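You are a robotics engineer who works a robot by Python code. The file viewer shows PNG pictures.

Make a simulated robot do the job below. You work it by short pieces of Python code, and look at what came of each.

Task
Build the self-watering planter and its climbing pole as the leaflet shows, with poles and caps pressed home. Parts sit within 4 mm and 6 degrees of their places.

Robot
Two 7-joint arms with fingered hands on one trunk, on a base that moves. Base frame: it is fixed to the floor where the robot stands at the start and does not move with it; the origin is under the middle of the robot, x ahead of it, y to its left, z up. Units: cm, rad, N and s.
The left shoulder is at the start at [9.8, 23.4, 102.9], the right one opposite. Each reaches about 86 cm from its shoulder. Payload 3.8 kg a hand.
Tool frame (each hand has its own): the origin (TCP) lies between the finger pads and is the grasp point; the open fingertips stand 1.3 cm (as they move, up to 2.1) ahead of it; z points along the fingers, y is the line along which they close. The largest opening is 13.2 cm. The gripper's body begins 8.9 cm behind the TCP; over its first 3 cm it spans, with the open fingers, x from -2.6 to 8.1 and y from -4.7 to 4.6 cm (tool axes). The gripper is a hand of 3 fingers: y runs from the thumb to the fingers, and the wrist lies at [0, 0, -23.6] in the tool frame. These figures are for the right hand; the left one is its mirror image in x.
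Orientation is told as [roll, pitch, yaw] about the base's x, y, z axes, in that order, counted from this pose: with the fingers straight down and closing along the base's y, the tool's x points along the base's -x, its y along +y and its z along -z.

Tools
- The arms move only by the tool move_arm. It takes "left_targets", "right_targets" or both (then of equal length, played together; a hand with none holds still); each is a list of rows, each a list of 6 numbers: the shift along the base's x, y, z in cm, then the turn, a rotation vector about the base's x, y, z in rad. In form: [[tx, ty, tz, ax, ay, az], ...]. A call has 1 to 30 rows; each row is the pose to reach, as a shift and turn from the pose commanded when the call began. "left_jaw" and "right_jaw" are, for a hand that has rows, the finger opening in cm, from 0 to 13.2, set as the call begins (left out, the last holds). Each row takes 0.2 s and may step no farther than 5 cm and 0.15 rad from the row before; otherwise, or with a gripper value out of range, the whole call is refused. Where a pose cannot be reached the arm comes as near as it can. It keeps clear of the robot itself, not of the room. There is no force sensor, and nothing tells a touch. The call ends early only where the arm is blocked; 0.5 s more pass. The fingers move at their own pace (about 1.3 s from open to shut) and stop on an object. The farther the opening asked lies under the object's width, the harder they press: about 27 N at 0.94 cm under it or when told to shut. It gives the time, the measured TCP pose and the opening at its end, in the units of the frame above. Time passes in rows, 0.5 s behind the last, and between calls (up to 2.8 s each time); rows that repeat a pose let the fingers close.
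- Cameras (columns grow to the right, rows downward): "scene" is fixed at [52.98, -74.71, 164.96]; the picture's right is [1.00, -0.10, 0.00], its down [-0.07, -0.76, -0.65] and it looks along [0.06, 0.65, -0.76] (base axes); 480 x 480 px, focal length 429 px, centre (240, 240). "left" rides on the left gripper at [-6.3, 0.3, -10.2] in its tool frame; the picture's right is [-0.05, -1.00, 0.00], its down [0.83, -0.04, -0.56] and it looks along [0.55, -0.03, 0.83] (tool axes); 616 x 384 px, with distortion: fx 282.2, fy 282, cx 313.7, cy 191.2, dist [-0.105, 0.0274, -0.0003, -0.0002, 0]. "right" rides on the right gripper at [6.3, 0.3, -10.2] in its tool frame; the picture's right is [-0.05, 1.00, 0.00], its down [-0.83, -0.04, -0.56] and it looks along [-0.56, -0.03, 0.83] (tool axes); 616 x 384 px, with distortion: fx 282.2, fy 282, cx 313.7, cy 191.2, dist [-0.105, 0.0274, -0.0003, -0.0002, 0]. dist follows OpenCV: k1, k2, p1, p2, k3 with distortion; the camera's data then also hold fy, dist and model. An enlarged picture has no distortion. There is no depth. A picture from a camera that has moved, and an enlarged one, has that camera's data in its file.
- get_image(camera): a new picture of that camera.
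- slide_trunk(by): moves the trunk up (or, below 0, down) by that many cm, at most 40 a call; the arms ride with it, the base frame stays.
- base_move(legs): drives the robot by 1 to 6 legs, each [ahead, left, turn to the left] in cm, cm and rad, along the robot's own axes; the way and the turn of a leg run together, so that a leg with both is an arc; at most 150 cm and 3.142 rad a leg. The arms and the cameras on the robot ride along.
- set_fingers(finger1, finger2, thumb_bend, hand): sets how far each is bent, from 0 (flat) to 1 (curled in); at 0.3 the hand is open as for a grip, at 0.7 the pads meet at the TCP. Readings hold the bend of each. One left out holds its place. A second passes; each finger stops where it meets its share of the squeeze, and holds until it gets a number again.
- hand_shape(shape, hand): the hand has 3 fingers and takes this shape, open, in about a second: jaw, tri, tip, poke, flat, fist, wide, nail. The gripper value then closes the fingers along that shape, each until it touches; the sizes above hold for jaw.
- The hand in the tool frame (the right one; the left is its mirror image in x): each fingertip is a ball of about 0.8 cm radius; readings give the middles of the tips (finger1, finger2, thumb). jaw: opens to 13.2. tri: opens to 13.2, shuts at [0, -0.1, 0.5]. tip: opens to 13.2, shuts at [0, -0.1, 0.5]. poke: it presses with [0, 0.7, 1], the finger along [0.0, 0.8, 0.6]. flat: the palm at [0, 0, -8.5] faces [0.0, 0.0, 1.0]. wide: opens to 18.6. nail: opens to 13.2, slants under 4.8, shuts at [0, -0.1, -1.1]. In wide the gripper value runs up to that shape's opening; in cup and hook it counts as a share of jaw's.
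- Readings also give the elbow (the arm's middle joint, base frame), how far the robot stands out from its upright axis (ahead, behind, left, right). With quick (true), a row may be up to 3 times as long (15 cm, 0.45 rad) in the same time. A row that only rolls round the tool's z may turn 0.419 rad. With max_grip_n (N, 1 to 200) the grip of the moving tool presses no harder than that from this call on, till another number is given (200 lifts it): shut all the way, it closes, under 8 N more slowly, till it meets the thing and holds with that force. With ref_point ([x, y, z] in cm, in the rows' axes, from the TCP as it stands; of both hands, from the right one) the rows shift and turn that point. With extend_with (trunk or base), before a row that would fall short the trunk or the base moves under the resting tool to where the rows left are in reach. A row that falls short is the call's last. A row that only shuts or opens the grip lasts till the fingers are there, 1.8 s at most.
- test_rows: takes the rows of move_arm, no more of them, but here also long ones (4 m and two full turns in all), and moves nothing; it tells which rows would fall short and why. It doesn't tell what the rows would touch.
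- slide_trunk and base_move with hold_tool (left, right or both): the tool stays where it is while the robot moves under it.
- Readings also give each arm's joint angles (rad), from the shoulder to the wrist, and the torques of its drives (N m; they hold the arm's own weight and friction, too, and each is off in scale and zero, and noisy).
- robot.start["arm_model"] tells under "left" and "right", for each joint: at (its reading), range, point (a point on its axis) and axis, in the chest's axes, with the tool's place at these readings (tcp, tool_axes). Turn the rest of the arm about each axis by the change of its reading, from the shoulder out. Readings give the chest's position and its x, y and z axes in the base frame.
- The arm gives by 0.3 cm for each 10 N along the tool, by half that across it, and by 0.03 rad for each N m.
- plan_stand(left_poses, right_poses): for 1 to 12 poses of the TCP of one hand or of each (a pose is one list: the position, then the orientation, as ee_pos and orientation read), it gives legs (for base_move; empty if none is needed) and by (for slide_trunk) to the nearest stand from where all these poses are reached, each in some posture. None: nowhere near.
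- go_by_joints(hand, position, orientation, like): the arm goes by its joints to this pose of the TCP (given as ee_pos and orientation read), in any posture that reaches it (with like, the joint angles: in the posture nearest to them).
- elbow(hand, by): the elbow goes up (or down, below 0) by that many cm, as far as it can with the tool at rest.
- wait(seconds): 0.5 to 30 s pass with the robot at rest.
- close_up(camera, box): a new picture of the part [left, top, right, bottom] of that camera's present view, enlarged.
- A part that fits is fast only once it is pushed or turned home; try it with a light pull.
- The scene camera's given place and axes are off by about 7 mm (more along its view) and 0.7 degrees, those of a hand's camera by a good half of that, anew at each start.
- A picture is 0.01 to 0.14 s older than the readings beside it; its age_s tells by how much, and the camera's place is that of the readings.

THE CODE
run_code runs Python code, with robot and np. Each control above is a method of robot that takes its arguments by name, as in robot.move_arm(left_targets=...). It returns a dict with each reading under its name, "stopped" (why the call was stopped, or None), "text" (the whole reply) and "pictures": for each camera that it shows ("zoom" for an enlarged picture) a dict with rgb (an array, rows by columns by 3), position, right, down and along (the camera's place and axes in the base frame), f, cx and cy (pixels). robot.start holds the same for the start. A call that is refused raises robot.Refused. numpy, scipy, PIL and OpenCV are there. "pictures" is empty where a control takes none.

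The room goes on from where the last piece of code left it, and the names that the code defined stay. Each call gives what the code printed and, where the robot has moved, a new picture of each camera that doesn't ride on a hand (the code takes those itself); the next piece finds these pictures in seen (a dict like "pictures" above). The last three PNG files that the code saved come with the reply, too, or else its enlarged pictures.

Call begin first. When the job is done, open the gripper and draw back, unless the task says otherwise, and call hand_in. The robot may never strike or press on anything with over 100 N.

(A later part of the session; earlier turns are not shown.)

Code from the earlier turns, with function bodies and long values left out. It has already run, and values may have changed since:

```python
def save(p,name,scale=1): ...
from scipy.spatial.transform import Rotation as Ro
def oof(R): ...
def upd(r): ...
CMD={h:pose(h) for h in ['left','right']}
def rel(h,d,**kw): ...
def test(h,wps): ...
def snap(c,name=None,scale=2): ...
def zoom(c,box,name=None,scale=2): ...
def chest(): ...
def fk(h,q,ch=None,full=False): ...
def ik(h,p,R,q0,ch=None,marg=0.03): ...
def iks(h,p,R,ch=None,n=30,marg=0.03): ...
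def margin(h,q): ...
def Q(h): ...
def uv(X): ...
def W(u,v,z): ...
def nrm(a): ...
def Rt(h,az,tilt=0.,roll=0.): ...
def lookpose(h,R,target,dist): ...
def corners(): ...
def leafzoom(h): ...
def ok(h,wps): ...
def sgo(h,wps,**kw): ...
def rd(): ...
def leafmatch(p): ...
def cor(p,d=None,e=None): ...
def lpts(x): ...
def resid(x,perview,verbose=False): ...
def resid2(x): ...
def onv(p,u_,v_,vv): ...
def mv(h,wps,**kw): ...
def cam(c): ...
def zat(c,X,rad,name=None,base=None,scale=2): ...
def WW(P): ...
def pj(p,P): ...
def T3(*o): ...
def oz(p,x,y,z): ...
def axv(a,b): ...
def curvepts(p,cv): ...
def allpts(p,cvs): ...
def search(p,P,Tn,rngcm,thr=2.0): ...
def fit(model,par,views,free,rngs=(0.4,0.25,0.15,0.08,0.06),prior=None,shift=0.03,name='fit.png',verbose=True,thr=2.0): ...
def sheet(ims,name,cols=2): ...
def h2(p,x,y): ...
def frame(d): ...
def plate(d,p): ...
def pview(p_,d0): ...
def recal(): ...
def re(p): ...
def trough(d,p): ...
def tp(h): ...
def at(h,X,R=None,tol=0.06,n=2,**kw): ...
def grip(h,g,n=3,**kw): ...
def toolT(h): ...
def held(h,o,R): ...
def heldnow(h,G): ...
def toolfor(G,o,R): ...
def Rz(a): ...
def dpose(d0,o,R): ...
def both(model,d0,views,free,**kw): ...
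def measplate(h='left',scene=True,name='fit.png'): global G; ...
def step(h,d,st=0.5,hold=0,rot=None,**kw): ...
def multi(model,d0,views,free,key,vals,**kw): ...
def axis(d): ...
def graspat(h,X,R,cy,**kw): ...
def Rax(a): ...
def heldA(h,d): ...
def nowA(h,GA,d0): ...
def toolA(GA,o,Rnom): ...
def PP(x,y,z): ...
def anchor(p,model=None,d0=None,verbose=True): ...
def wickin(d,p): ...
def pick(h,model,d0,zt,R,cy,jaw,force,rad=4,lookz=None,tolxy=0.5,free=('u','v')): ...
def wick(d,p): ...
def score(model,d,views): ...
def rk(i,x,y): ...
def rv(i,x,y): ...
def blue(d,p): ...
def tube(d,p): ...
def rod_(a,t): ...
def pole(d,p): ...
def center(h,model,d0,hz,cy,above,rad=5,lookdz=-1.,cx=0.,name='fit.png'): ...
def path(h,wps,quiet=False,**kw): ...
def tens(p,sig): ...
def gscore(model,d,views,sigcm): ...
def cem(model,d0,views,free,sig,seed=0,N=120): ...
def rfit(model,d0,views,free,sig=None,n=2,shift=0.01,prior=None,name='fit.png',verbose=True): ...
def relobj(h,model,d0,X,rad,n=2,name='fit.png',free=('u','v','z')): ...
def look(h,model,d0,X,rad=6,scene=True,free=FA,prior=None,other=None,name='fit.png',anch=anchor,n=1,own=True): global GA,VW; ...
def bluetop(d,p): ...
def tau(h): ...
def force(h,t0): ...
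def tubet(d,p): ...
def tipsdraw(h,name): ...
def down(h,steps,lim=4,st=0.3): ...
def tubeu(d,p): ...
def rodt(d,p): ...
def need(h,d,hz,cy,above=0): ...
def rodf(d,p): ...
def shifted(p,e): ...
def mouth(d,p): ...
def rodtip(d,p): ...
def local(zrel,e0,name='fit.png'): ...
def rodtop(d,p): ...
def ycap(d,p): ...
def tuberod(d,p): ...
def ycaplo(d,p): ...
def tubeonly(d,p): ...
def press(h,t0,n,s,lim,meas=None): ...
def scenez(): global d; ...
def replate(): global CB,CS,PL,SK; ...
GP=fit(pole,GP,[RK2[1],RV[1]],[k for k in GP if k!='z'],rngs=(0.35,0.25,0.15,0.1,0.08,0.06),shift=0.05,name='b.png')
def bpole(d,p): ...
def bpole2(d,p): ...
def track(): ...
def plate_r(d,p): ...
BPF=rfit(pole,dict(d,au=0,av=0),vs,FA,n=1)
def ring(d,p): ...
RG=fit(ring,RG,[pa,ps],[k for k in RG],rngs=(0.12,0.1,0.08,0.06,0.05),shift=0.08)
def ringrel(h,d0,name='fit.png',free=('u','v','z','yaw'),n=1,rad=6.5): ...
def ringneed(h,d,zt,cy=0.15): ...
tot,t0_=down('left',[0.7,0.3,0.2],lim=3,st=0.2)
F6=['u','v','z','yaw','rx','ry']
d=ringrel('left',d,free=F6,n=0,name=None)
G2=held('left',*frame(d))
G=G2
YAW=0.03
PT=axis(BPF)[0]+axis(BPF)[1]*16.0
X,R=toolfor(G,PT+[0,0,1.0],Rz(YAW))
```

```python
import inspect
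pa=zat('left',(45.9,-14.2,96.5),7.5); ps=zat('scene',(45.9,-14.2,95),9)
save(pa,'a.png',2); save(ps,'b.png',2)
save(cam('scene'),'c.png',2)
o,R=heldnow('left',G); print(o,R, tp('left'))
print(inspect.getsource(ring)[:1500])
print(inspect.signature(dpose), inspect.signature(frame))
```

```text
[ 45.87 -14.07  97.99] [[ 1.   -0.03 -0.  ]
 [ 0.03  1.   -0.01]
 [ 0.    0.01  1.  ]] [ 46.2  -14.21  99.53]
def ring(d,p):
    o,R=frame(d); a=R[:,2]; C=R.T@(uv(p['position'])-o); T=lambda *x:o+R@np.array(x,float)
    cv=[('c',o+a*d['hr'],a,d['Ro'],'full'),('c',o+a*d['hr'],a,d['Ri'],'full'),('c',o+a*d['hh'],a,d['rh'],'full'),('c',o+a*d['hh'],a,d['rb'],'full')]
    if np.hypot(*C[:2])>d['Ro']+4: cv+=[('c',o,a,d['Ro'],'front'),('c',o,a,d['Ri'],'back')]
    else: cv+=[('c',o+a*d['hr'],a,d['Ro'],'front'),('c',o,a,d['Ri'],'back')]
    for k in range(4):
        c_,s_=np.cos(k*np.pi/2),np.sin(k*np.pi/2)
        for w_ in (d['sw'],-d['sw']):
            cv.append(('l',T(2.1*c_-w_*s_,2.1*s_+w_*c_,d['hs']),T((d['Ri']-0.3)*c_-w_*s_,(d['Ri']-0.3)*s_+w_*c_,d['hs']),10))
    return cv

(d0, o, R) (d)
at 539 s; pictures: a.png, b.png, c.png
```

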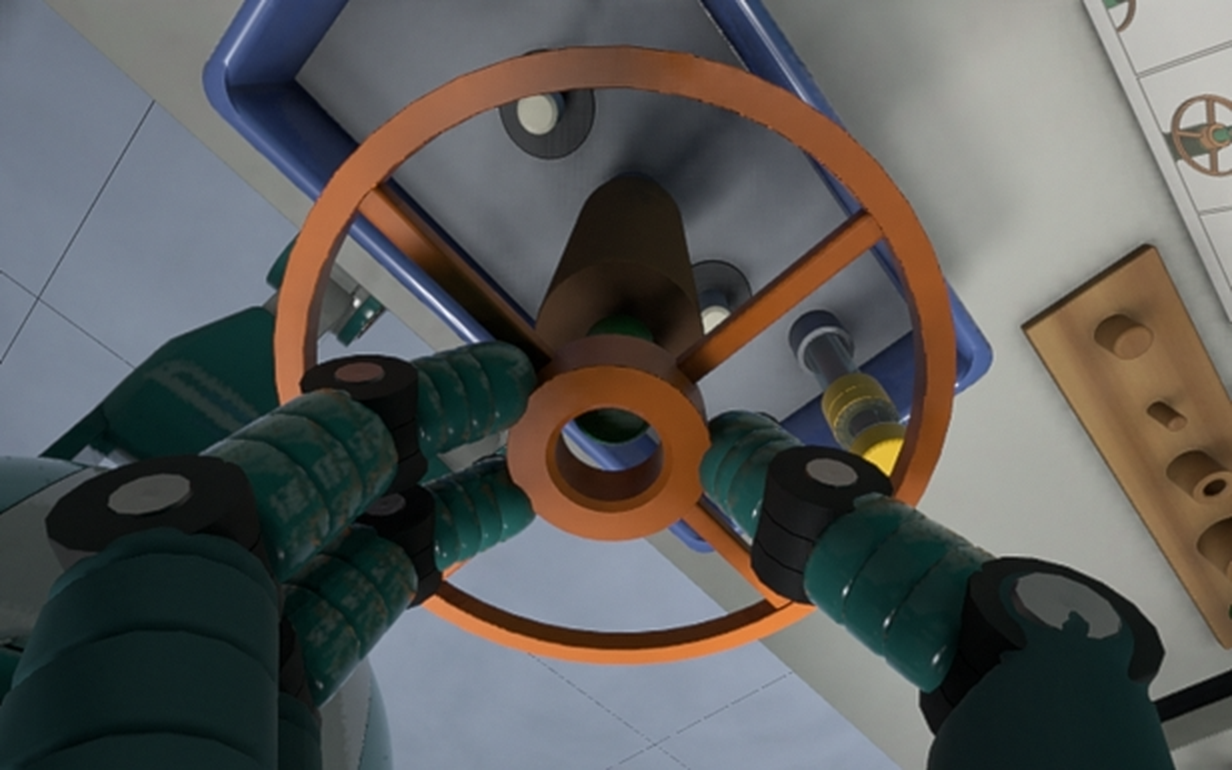

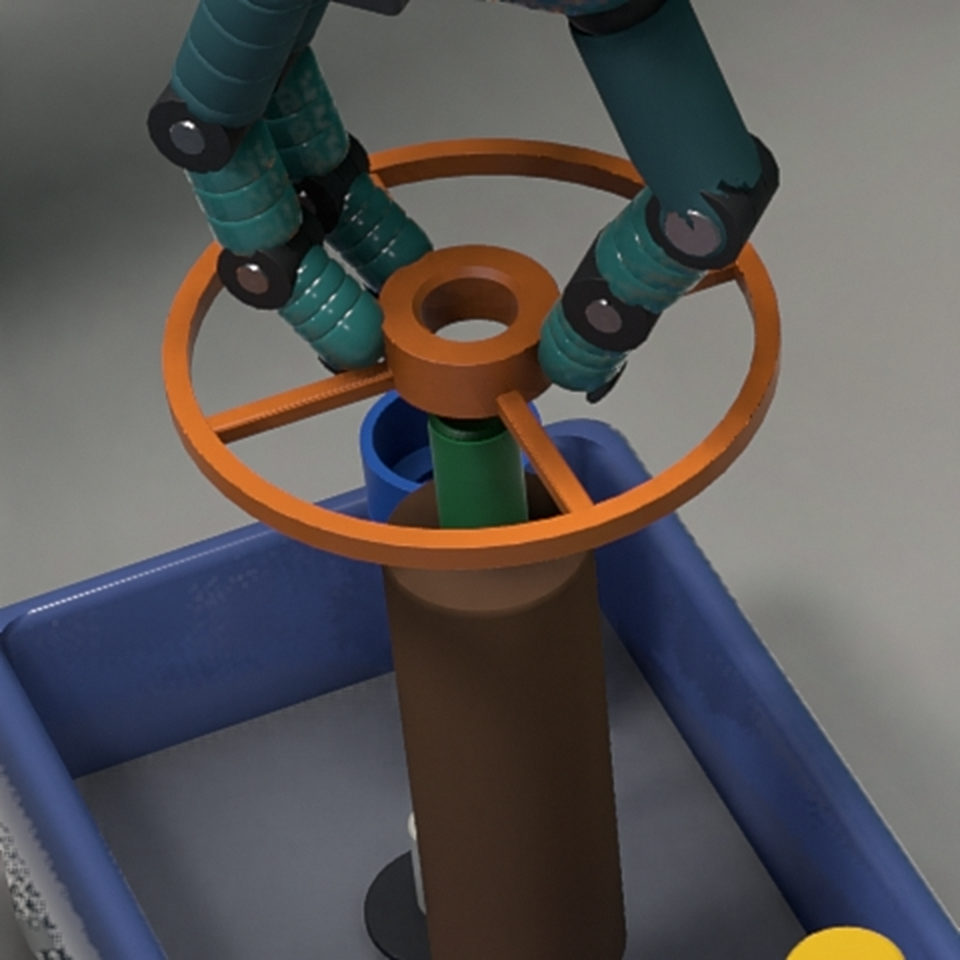

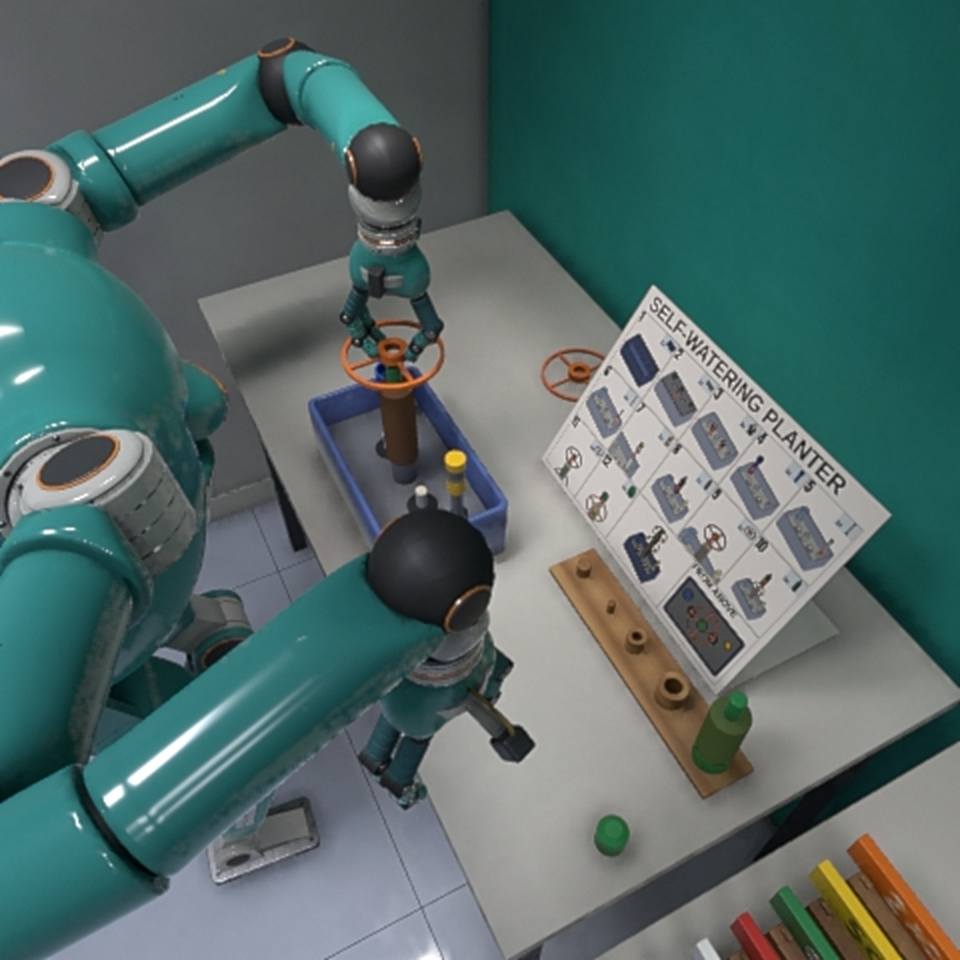

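```python
def spig(d,p):
    o,a=axis(d)
    return [('s',o+a*(d['h1']-6),o+a*(d['h1']-0.2),d['r0']),('c',o+a*(d['h1']-0.07),a,d['r0']-0.03,'full'),('c',o+a*d['h1'],a,d['r2'],'front'),('s',o+a*d['h1'],o+a*(d['h2']-0.2),d['r2']),('c',o+a*(d['h2']-0.08),a,d['r2']-0.03,'back')]
def ringon(h,D,views,G_,free=('u','v','z','yaw'),tag=''):
    out=[]
    o,R=heldnow(h,G_); d0=dpose(RG,o,R)
    for i,p in enumerate(views):
        dp=fit(spig,D,[p],['u','v','z'],rngs=(0.3,0.2,0.12,0.08,0.06),shift=0,thr=1.0,prior=dict(u=.06,v=.06,z=.06),name='p%d.png'%i,verbose=False)
        e=np.array([dp[k]-D[k] for k in 'uvz']); print(p['cam'],'pole offset',e)
        q=dict(p); q['position']=p['position']-W(*e); out.append(q)
    d=rfit(ring,d0,out,list(free),n=2,shift=0,name='fit.png',sig=dict(u=.15,v=.15,z=.15,yaw=.02,rx=.02,ry=.02))
    return d,out
d,vs=ringon('left',BPF,[pa,ps],G,free=F6)
o,a=axis(BPF); print('spigot top',o+a*16.0)
```

```text
left pole offset [-0.09 -0.06  0.05]
scene pole offset [ 0.   -0.03 -0.03]
scores [432, 432, 194]
{'u': 46.109, 'v': -13.996, 'z': 98.141, 'yaw': 0.028, 'rx': -0.001, 'ry': 0.003}
   ['left 248/320 [ 0. -0.]', 'scene 209/320 [-0. -0.]']
spigot top [ 45.89 -14.18  96.93]
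at 539 s; pictures: p0.png, p1.png, fit.png
```

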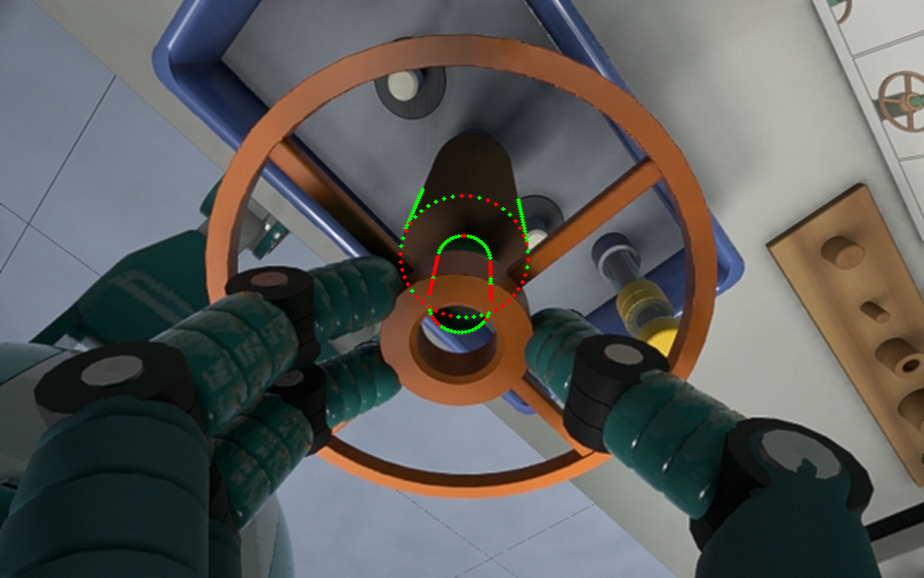

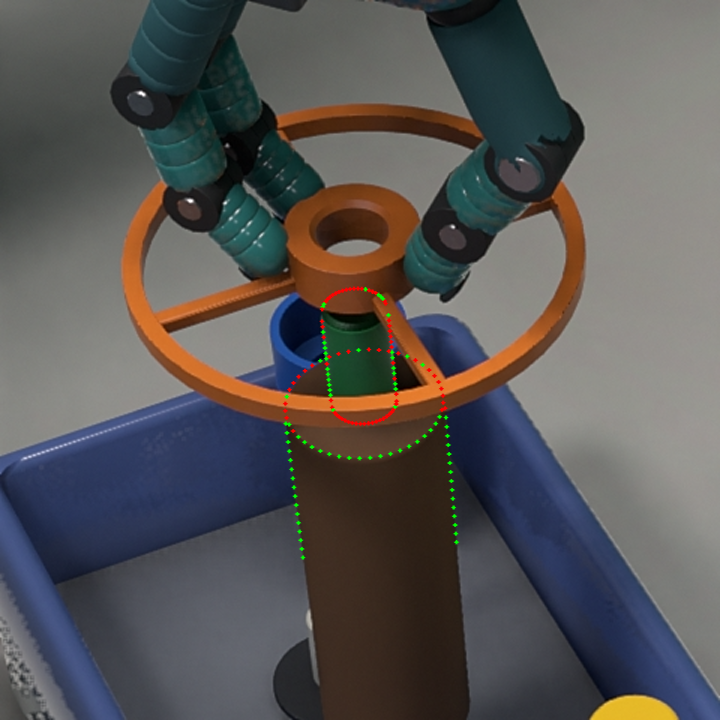

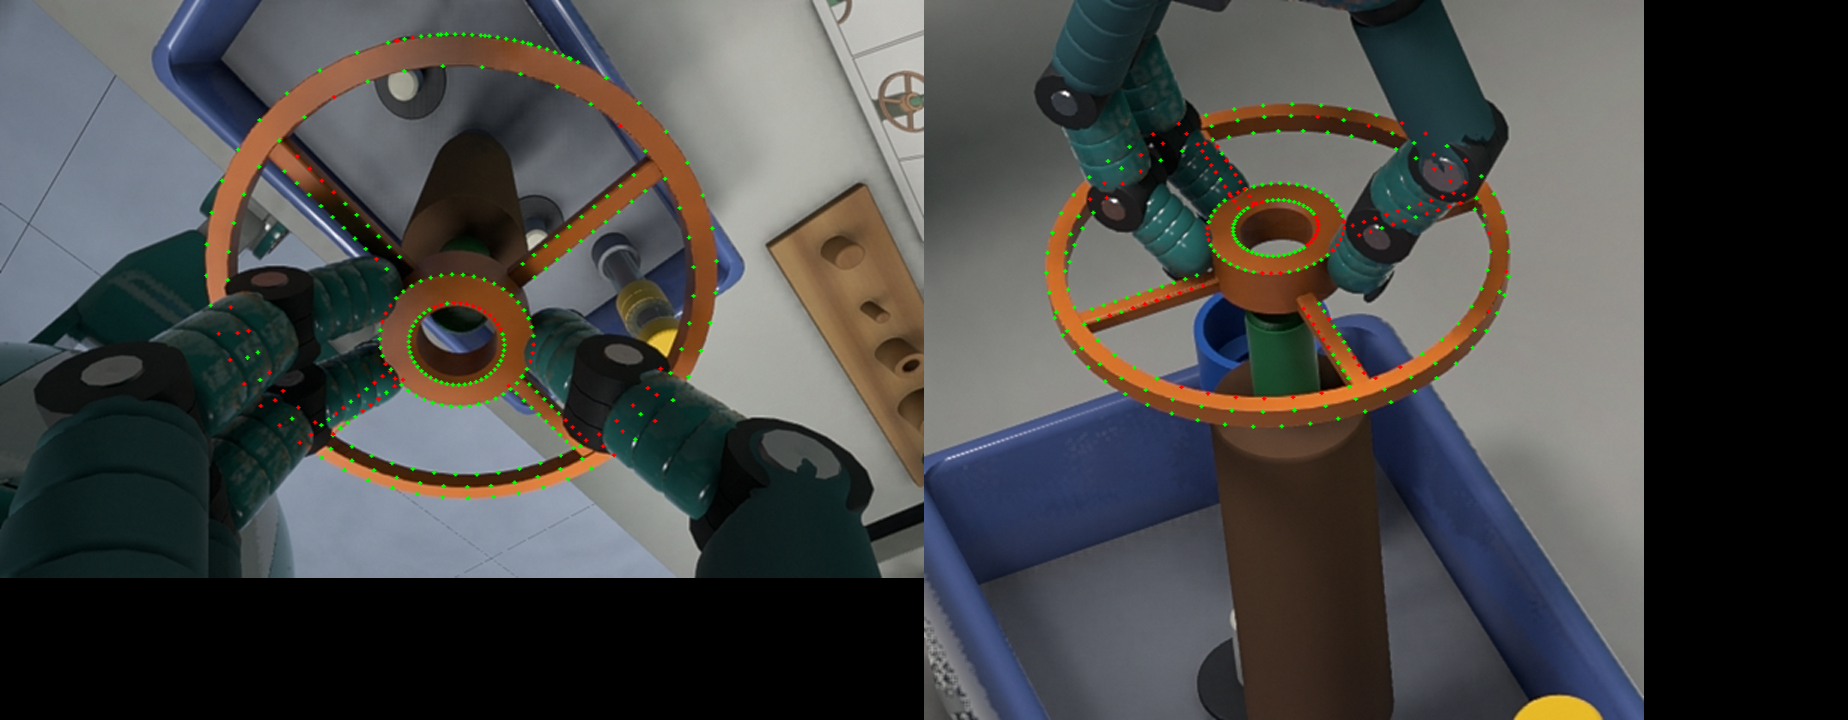

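```python
step('left',(-0.22,-0.18,-0.7),st=0.4)
def ringlook(D,X,free=F6):
    pa=zat('left',X,7.5); ps=zat('scene',(X[0],X[1],X[2]-1.5),9)
    d,vs=ringon('left',D,[pa,ps],G,free=free)
    o,a=axis(D); t=o+a*D['h2']; print('spigot top',t,'need',t-np.array([d['u'],d['v'],d['z']])); return d
d=ringlook(BPF,(45.9,-14.2,96.5))
```

```text
left tcp [ 46.07 -14.42  98.82] lag [0.07 0.07 0.05] rot [ 6.  0. -4.] gap 2.95 tau [15.84, 2.58, 6.39, -1.62, 0.11, 0.14, 0.01]
left pole offset [ 0.04  0.02 -0.01]
scene pole offset [ 0.01 -0.03 -0.02]
scores [432, 432, 186]
{'u': 46.039, 'v': -14.127, 'z': 97.374, 'yaw': 0.028, 'rx': -0.001, 'ry': 0.001}
   ['left 244/320 [ 0. -0.]', 'scene 225/320 [-0. -0.]']
spigot top [ 45.89 -14.18  96.93] need [-0.15 -0.05 -0.44]
at 541 s; pictures: scene, p0.png, p1.png, fit.png
```

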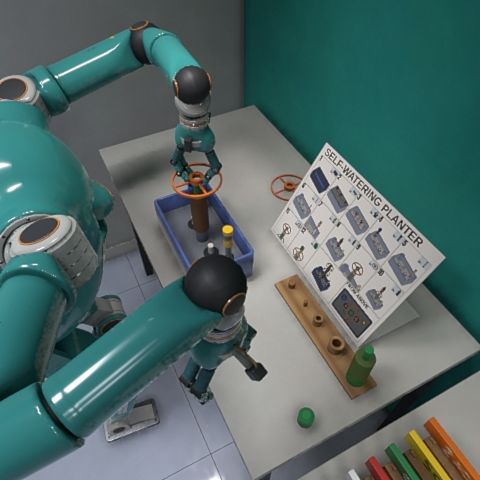

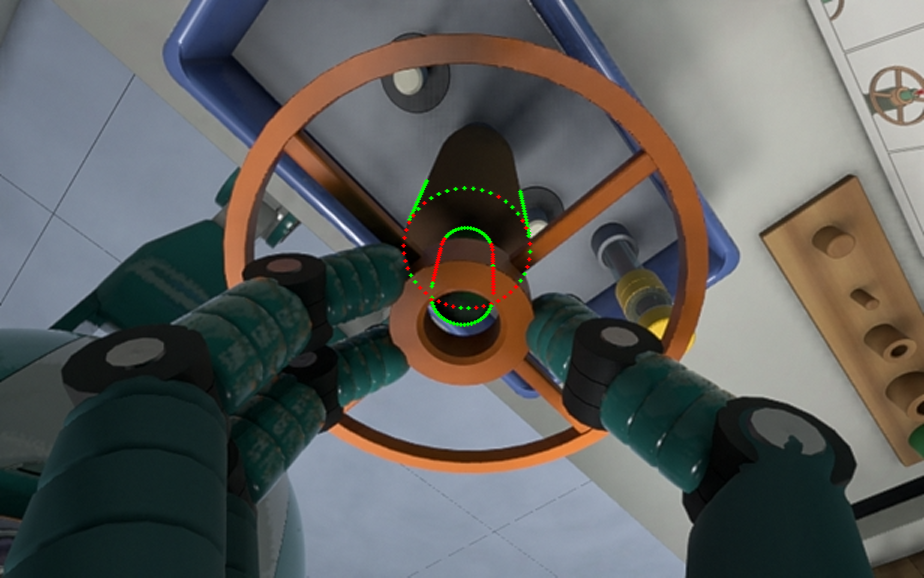

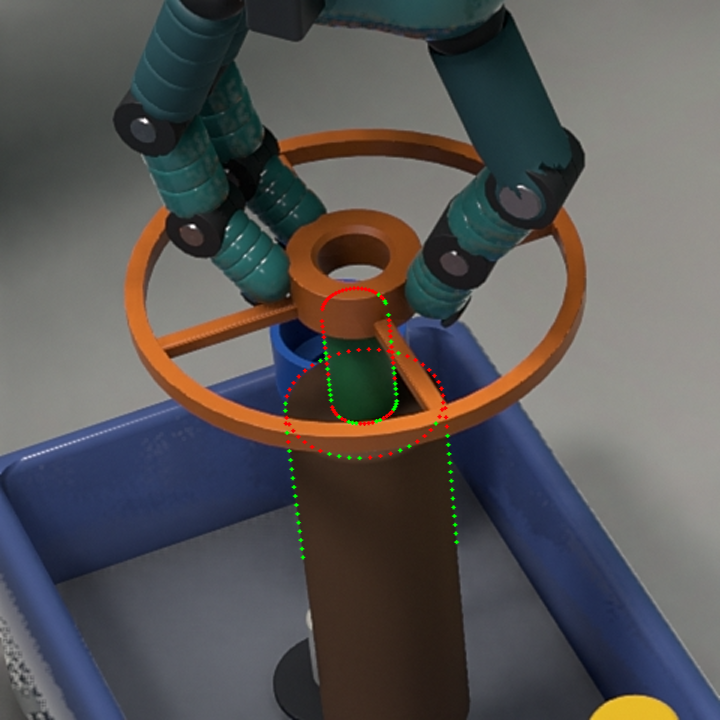

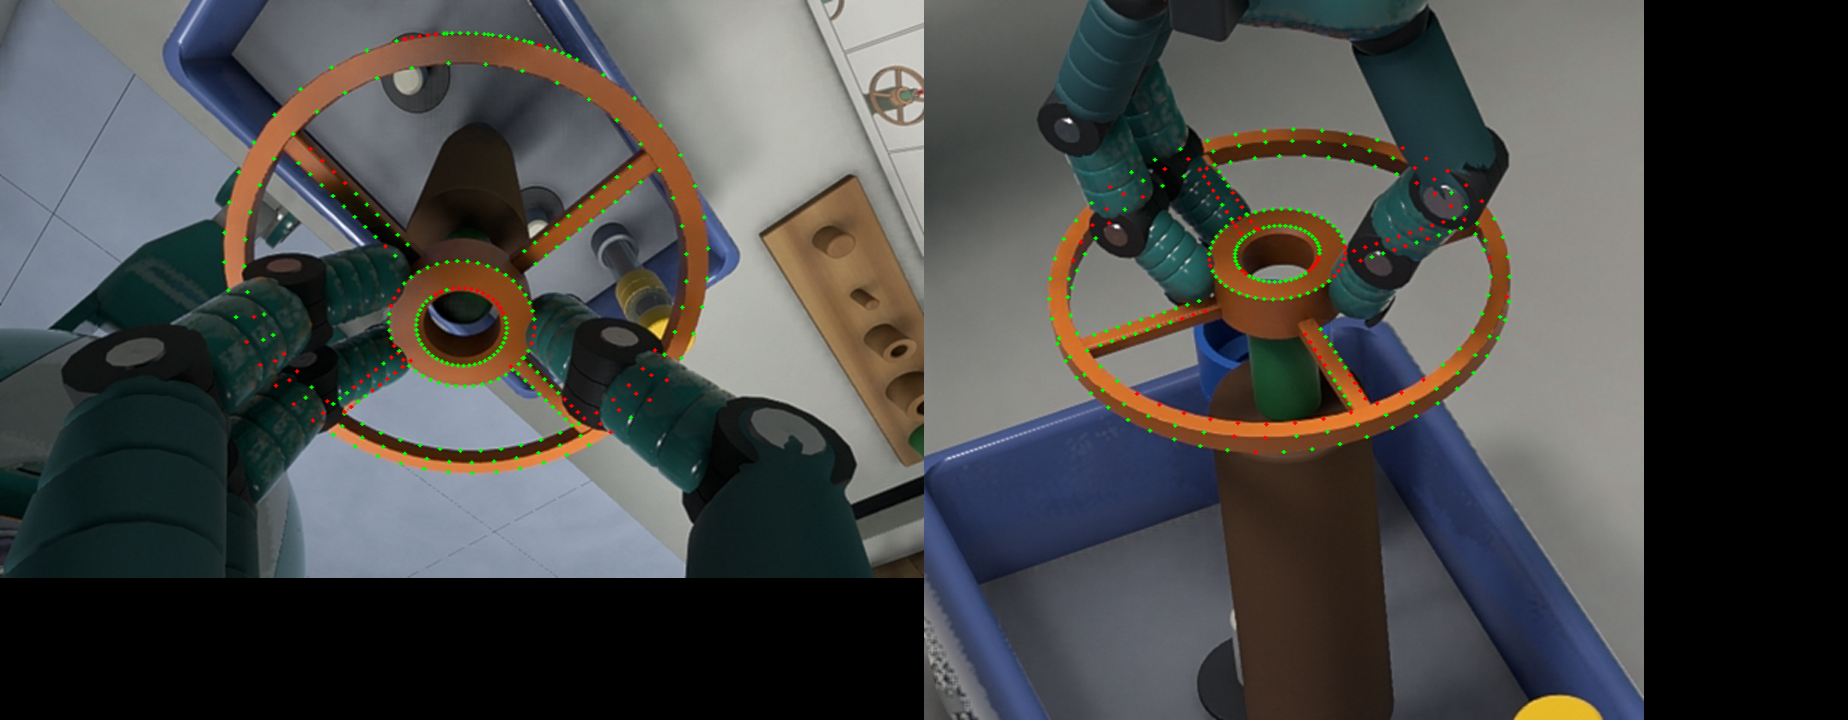

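```python
step('left',(-0.15,-0.05,-0.1),st=0.3)
d=ringlook(BPF,(45.9,-14.2,96.5))
e=np.array([45.89-d['u'],-14.18-d['v']])
if np.hypot(*e)<0.1:
    tot,t0=down('left',[0.3,0.3,0.3,0.4],lim=3)
    d=ringlook(BPF,(45.9,-14.2,95.5))
```

```text
left tcp [ 45.97 -14.33  98.77] lag [0.12 0.21 0.1 ] rot [ 7. -2. -3.] gap 2.87 tau [15.84, 2.7, 6.3, -1.49, 0.07, 0.09, 0.02]
left pole offset [-0.19 -0.15  0.2 ]
scene pole offset [ 0.01 -0.01 -0.  ]
scores [420, 420, 197]
{'u': 45.934, 'v': -14.216, 'z': 97.23, 'yaw': 0.026, 'rx': 0.005, 'ry': 0.017}
   ['left 236/320 [-0. -0.]', 'scene 214/320 [-0.  0.]']
spigot top [ 45.89 -14.18  96.93] need [-0.05  0.04 -0.3 ]
down 0.30 tcp [ 45.99 -14.58  98.33] F [-0.2 -0.2 -1. ] gap 2.87
down 0.60 tcp [ 45.91 -14.28  98.27] F [ 0.1 -0.1 -1. ] gap 2.87
down 0.90 tcp [ 46.08 -14.16  97.85] F [-0.8 -0.9 -0.1] gap 2.84
down 1.30 tcp [ 45.97 -14.23  97.6 ] F [-0.1 -0.3  0.2] gap 2.84
left pole offset [-0.07 -0.07  0.05]
scene pole offset [0.01 0.   0.01]
scores [405, 405, 170]
{'u': 45.945, 'v': -14.159, 'z': 95.98, 'yaw': 0.027, 'rx': 0.003, 'ry': 0.011}
   ['left 215/320 [-0.  0.]', 'scene 211/320 [0. 0.]']
spigot top [ 45.89 -14.18  96.93] need [-0.06 -0.02  0.95]
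at 547 s; pictures: scene, p0.png, p1.png, fit.png
```

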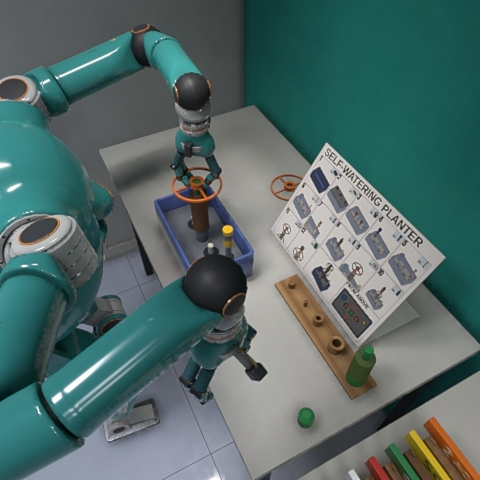

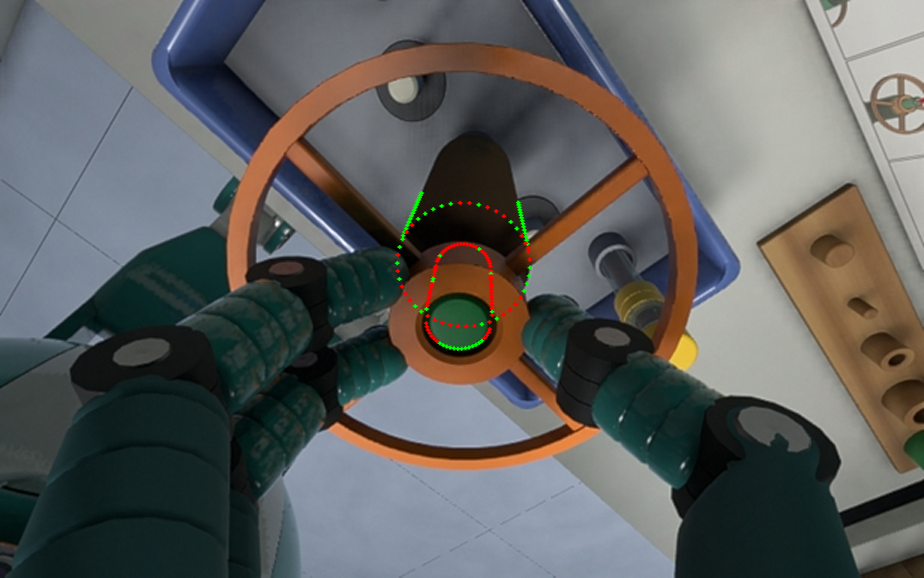

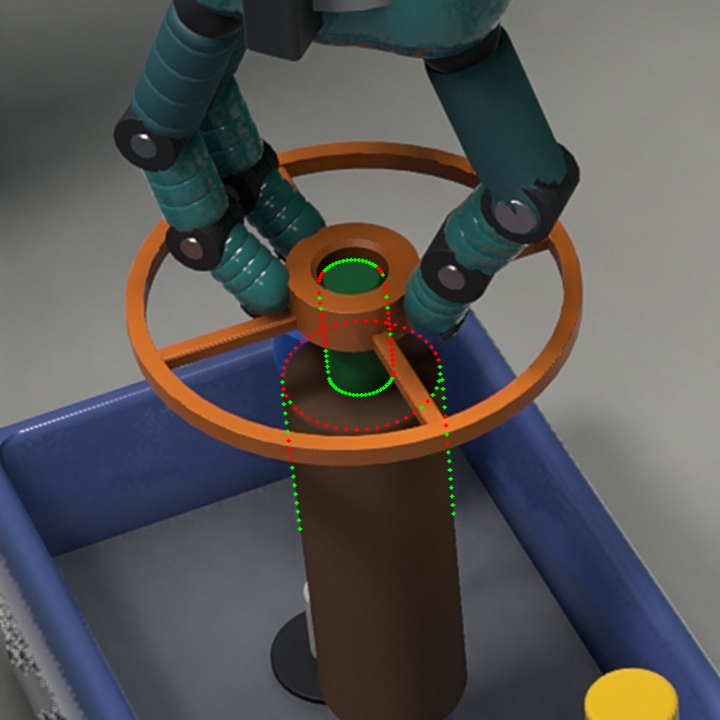

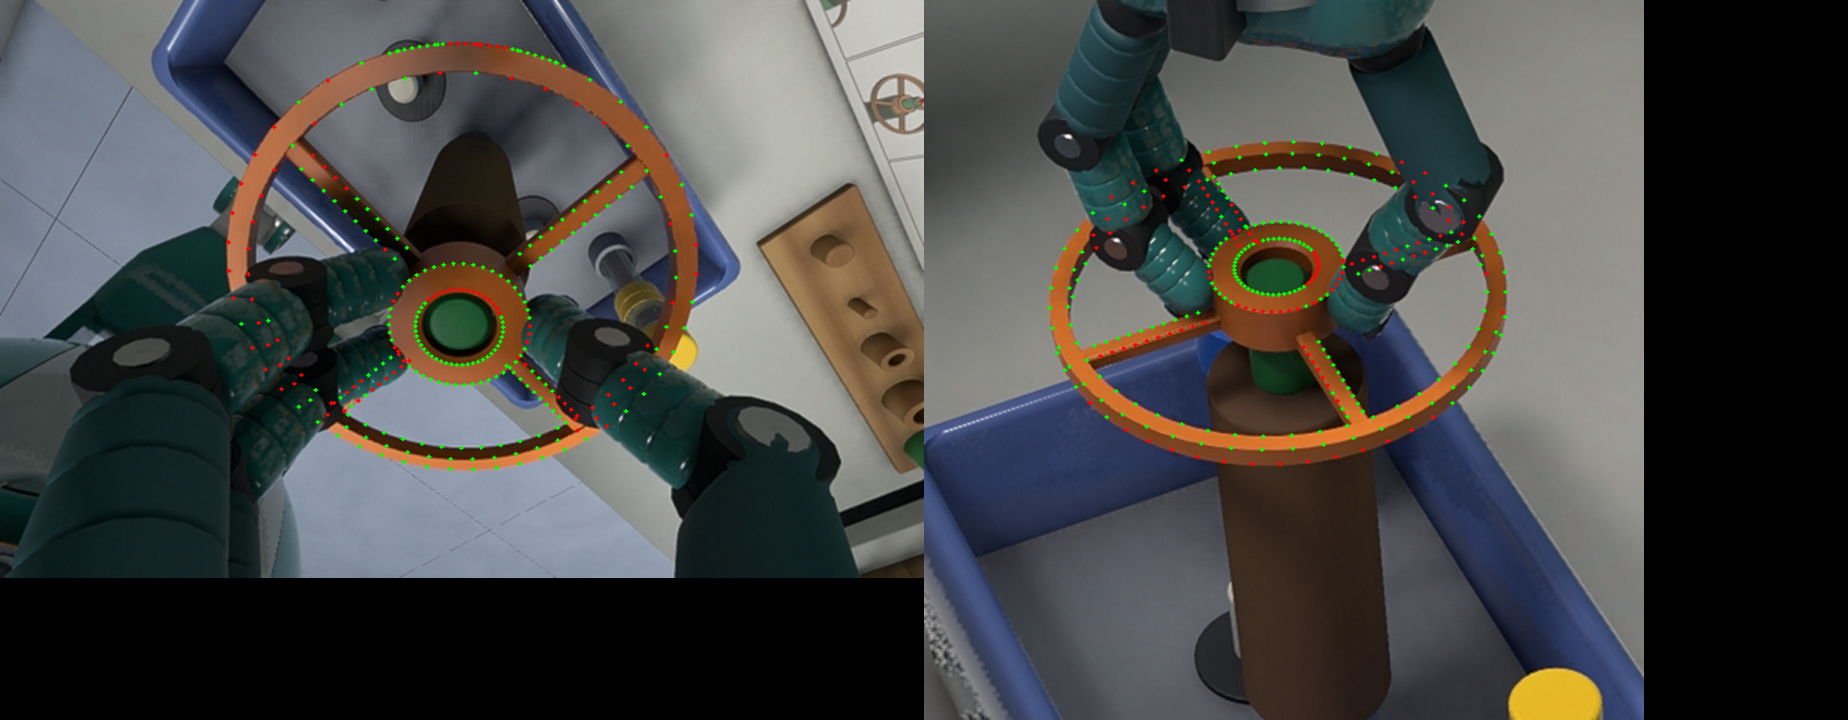

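```python
step('left',(-0.05,-0.02,0),st=0.3)
tot,t0=down('left',[0.6,0.6,0.6,0.3,0.2,0.15,0.15,0.15],lim=2.5)
d=ringlook(BPF,(45.9,-14.2,94))
```

```text
left tcp [ 45.97 -14.3   97.38] lag [0.18 0.26 0.01] rot [ 6. -3. -5.] gap 2.84 tau [15.86, 2.7, 6.49, -1.8, 0.08, 0.13, 0.03]
down 0.60 tcp [ 46.07 -14.33  96.95] F [ 0.2 -0.1  0.2] gap 2.84
down 1.20 tcp [ 46.13 -14.4   96.24] F [-0.2  0.   0.8] gap 2.86
down 1.80 tcp [ 46.09 -14.41  95.74] F [ 0.4  0.1 -0.6] gap 2.86
down 2.10 tcp [ 46.11 -14.27  95.42] F [ 0.3 -0.2 -0.5] gap 2.86
down 2.30 tcp [ 46.01 -14.39  95.27] F [ 0.4 -0.1  0.5] gap 2.86
down 2.45 tcp [ 45.91 -14.46  95.04] F [ 0.1  0.1 -0.3] gap 2.86
down 2.60 tcp [ 46.05 -14.41  94.94] F [ 0.3 -0.   1.8] gap 2.86
down 2.75 tcp [ 46.05 -14.42  94.93] F [0.2 0.5 5.1] gap 2.79
left pole offset [-0.01 -0.18  0.07]
scene pole offset [0.02 0.02 0.02]
scores [398, 397, 397]
{'u': 45.869, 'v': -14.142, 'z': 93.406, 'yaw': 0.025, 'rx': 0.0, 'ry': 0.0}
   ['left 234/320 [ 0. -0.]', 'scene 184/320 [-0.  0.]']
spigot top [ 45.89 -14.18  96.93] need [ 0.02 -0.04  3.53]
at 558 s; pictures: scene, p0.png, p1.png, fit.png
```

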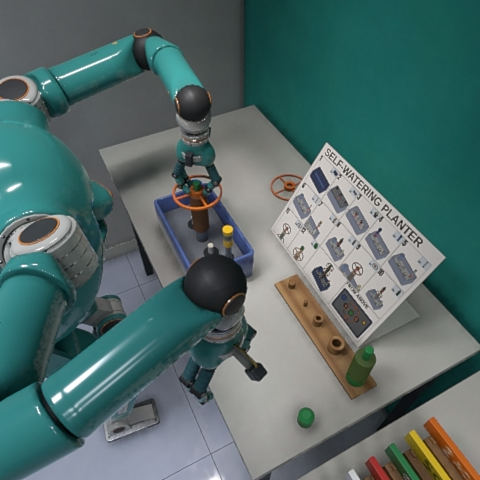

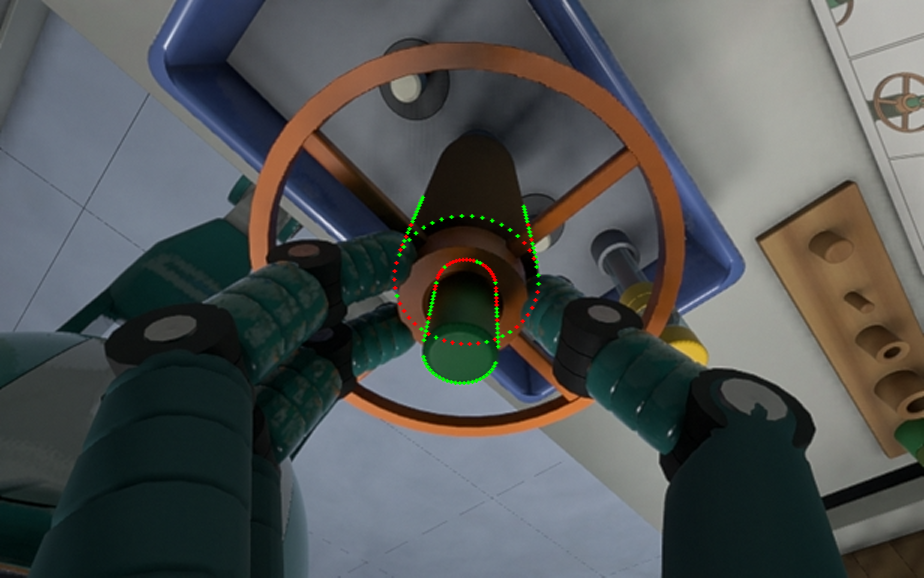

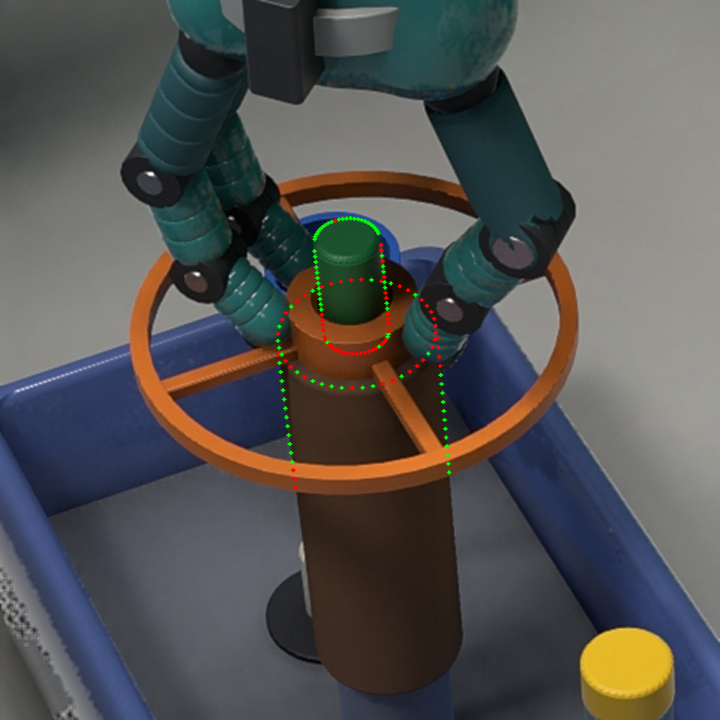

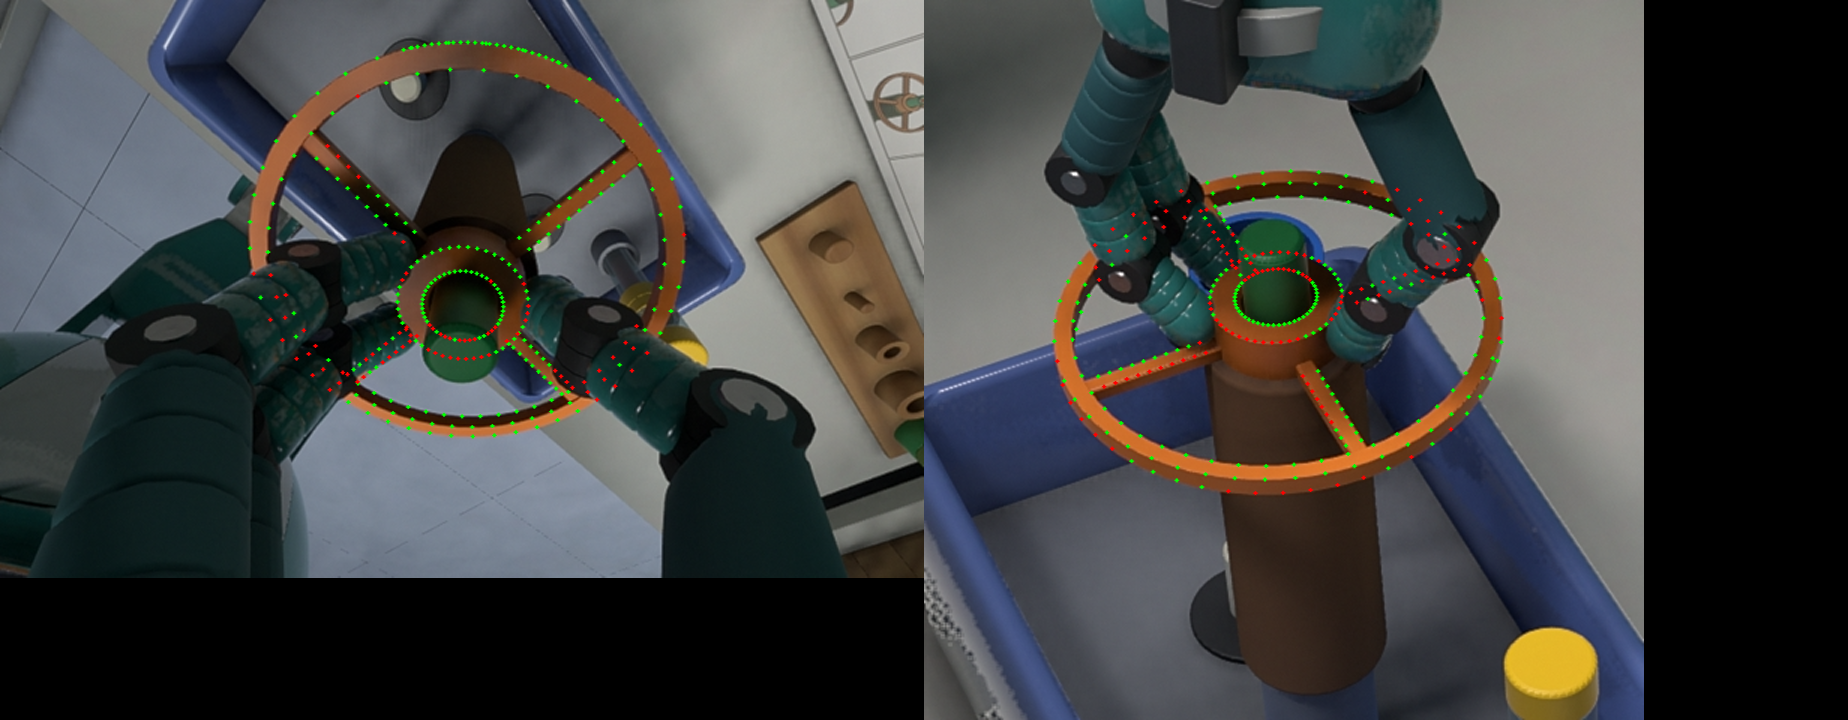

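```python
step('left',(0,0,0.15),st=0.2)
grip('left',4.6,n=6)
step('left',(0,0,1.2),st=0.3)
step('left',(0,0,4.5),st=0.8)
pa=zat('left',(45.9,-14.2,94),7.5); ps=zat('scene',(45.9,-14.2,92.5),9)
R1=dict(d)
R1=rfit(ring,R1,[pa,ps],F6,n=1,shift=0.1,name='fit.png',sig=dict(u=.15,v=.15,z=.15,yaw=.02,rx=.02,ry=.02))
```

```text
left tcp [ 46.01 -14.41  94.98] lag [0.21 0.15 0.21] rot [ 6. -1. -3.] gap 2.77 tau [15.5, 2.54, 6.05, -1.01, 0.12, 0.15, 0.02]
gap 4.47 tips [[-1.23, 3.11, 0.51], [1.23, 3.14, 0.46], [0.01, -3.27, 0.49]] tcp [ 46.   -14.41  94.96] 
left tcp [ 45.98 -14.42  96.13] lag [0.18 0.14 0.16] rot [ 6. -2. -4.] gap 4.47 tau [15.64, 2.63, 6.31, -1.39, 0.11, 0.11, 0.05]
left tcp [ 45.94 -14.31 100.71] lag [0.14 0.25 0.24] rot [ 7. -1. -4.] gap 4.47 tau [15.61, 2.62, 6.16, -1.87, 0.1, 0.09, 0.08]
scores [333, 333]
{'u': 45.796, 'v': -14.179, 'z': 93.485, 'yaw': 0.028, 'rx': -0.0, 'ry': 0.001}
   ['left 274/320 [-0.01 -0.04]', 'scene 235/320 [ 0.03 -0.01]']
at 566 s; pictures: scene, fit.png
```

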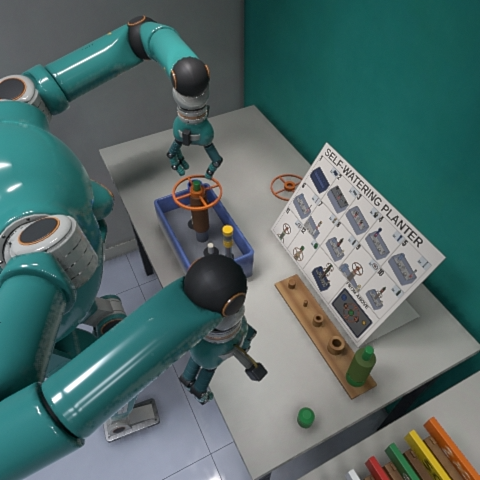

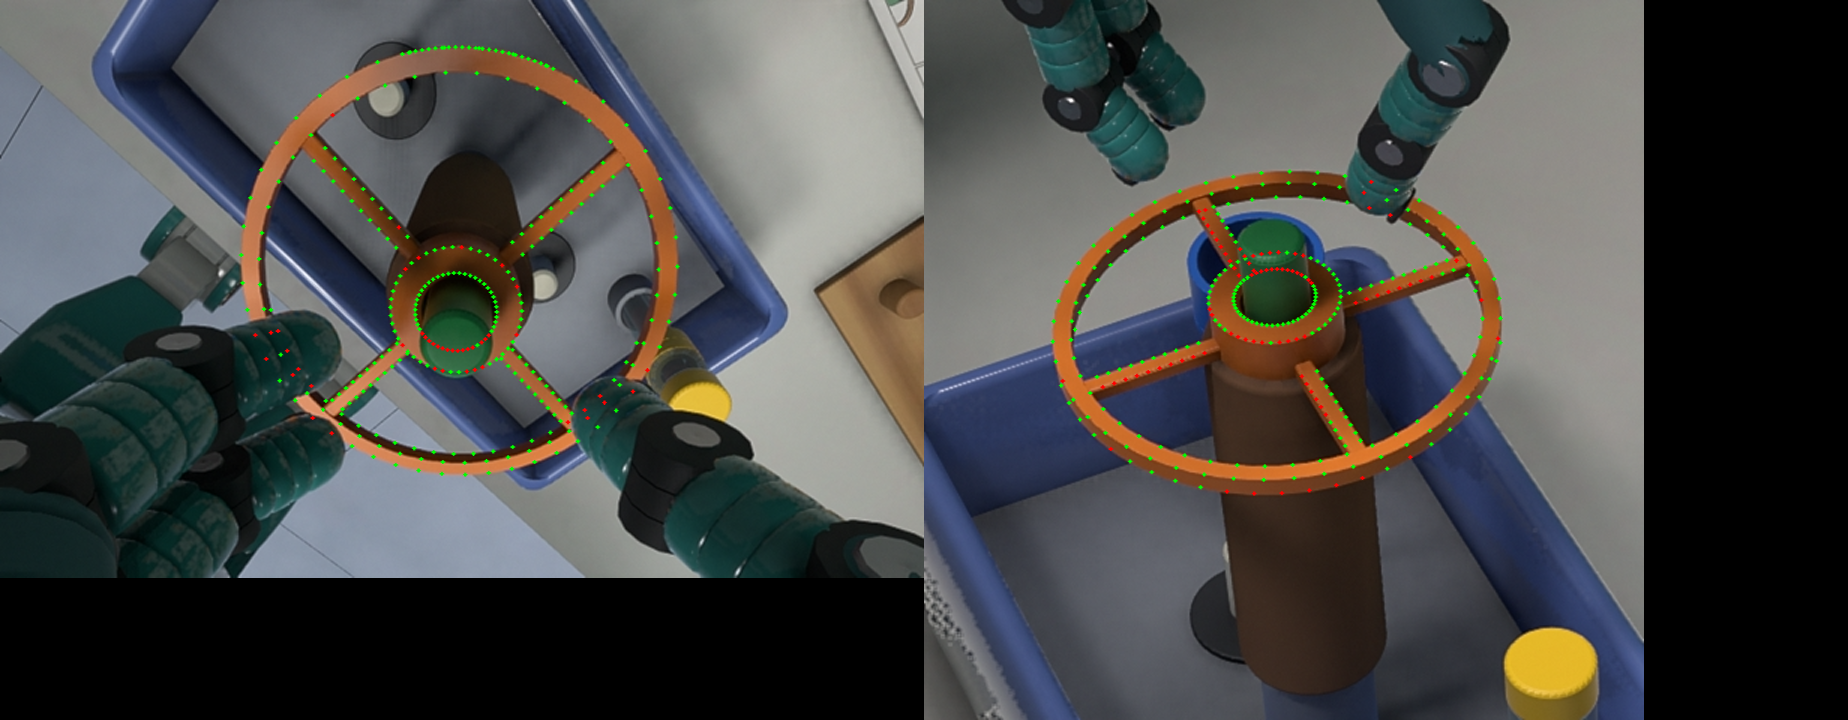

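```python
at('left',(44,6,106),Rt('left',0.8),n=0)
b=cam('scene')
for nm,box in [('a.png',[265,205,345,285]),('b.png',[320,250,400,330]),('c.png',[300,255,390,345])]:
    z=zoom('scene',box); save(z,nm,2)
print(GP)
```

```text
left at [ 43.8    6.1  106.26] rot err [3. 6. 3.] gap 4.48 elbow [ 34.41  32.91 121.13] q [ 1.91  1.38 -0.92  2.17 -1.1   1.83  0.56]
{'u': np.float64(62.71917625566374), 'v': np.float64(-64.34256537776132), 'z': 72.8, 'r0': np.float64(2.1934384809588146), 'h1': 10.6, 'r2': np.float64(0.8934174479552144), 'h2': 14.0}
at 568 s; pictures: scene, a.png, b.png, c.png
```

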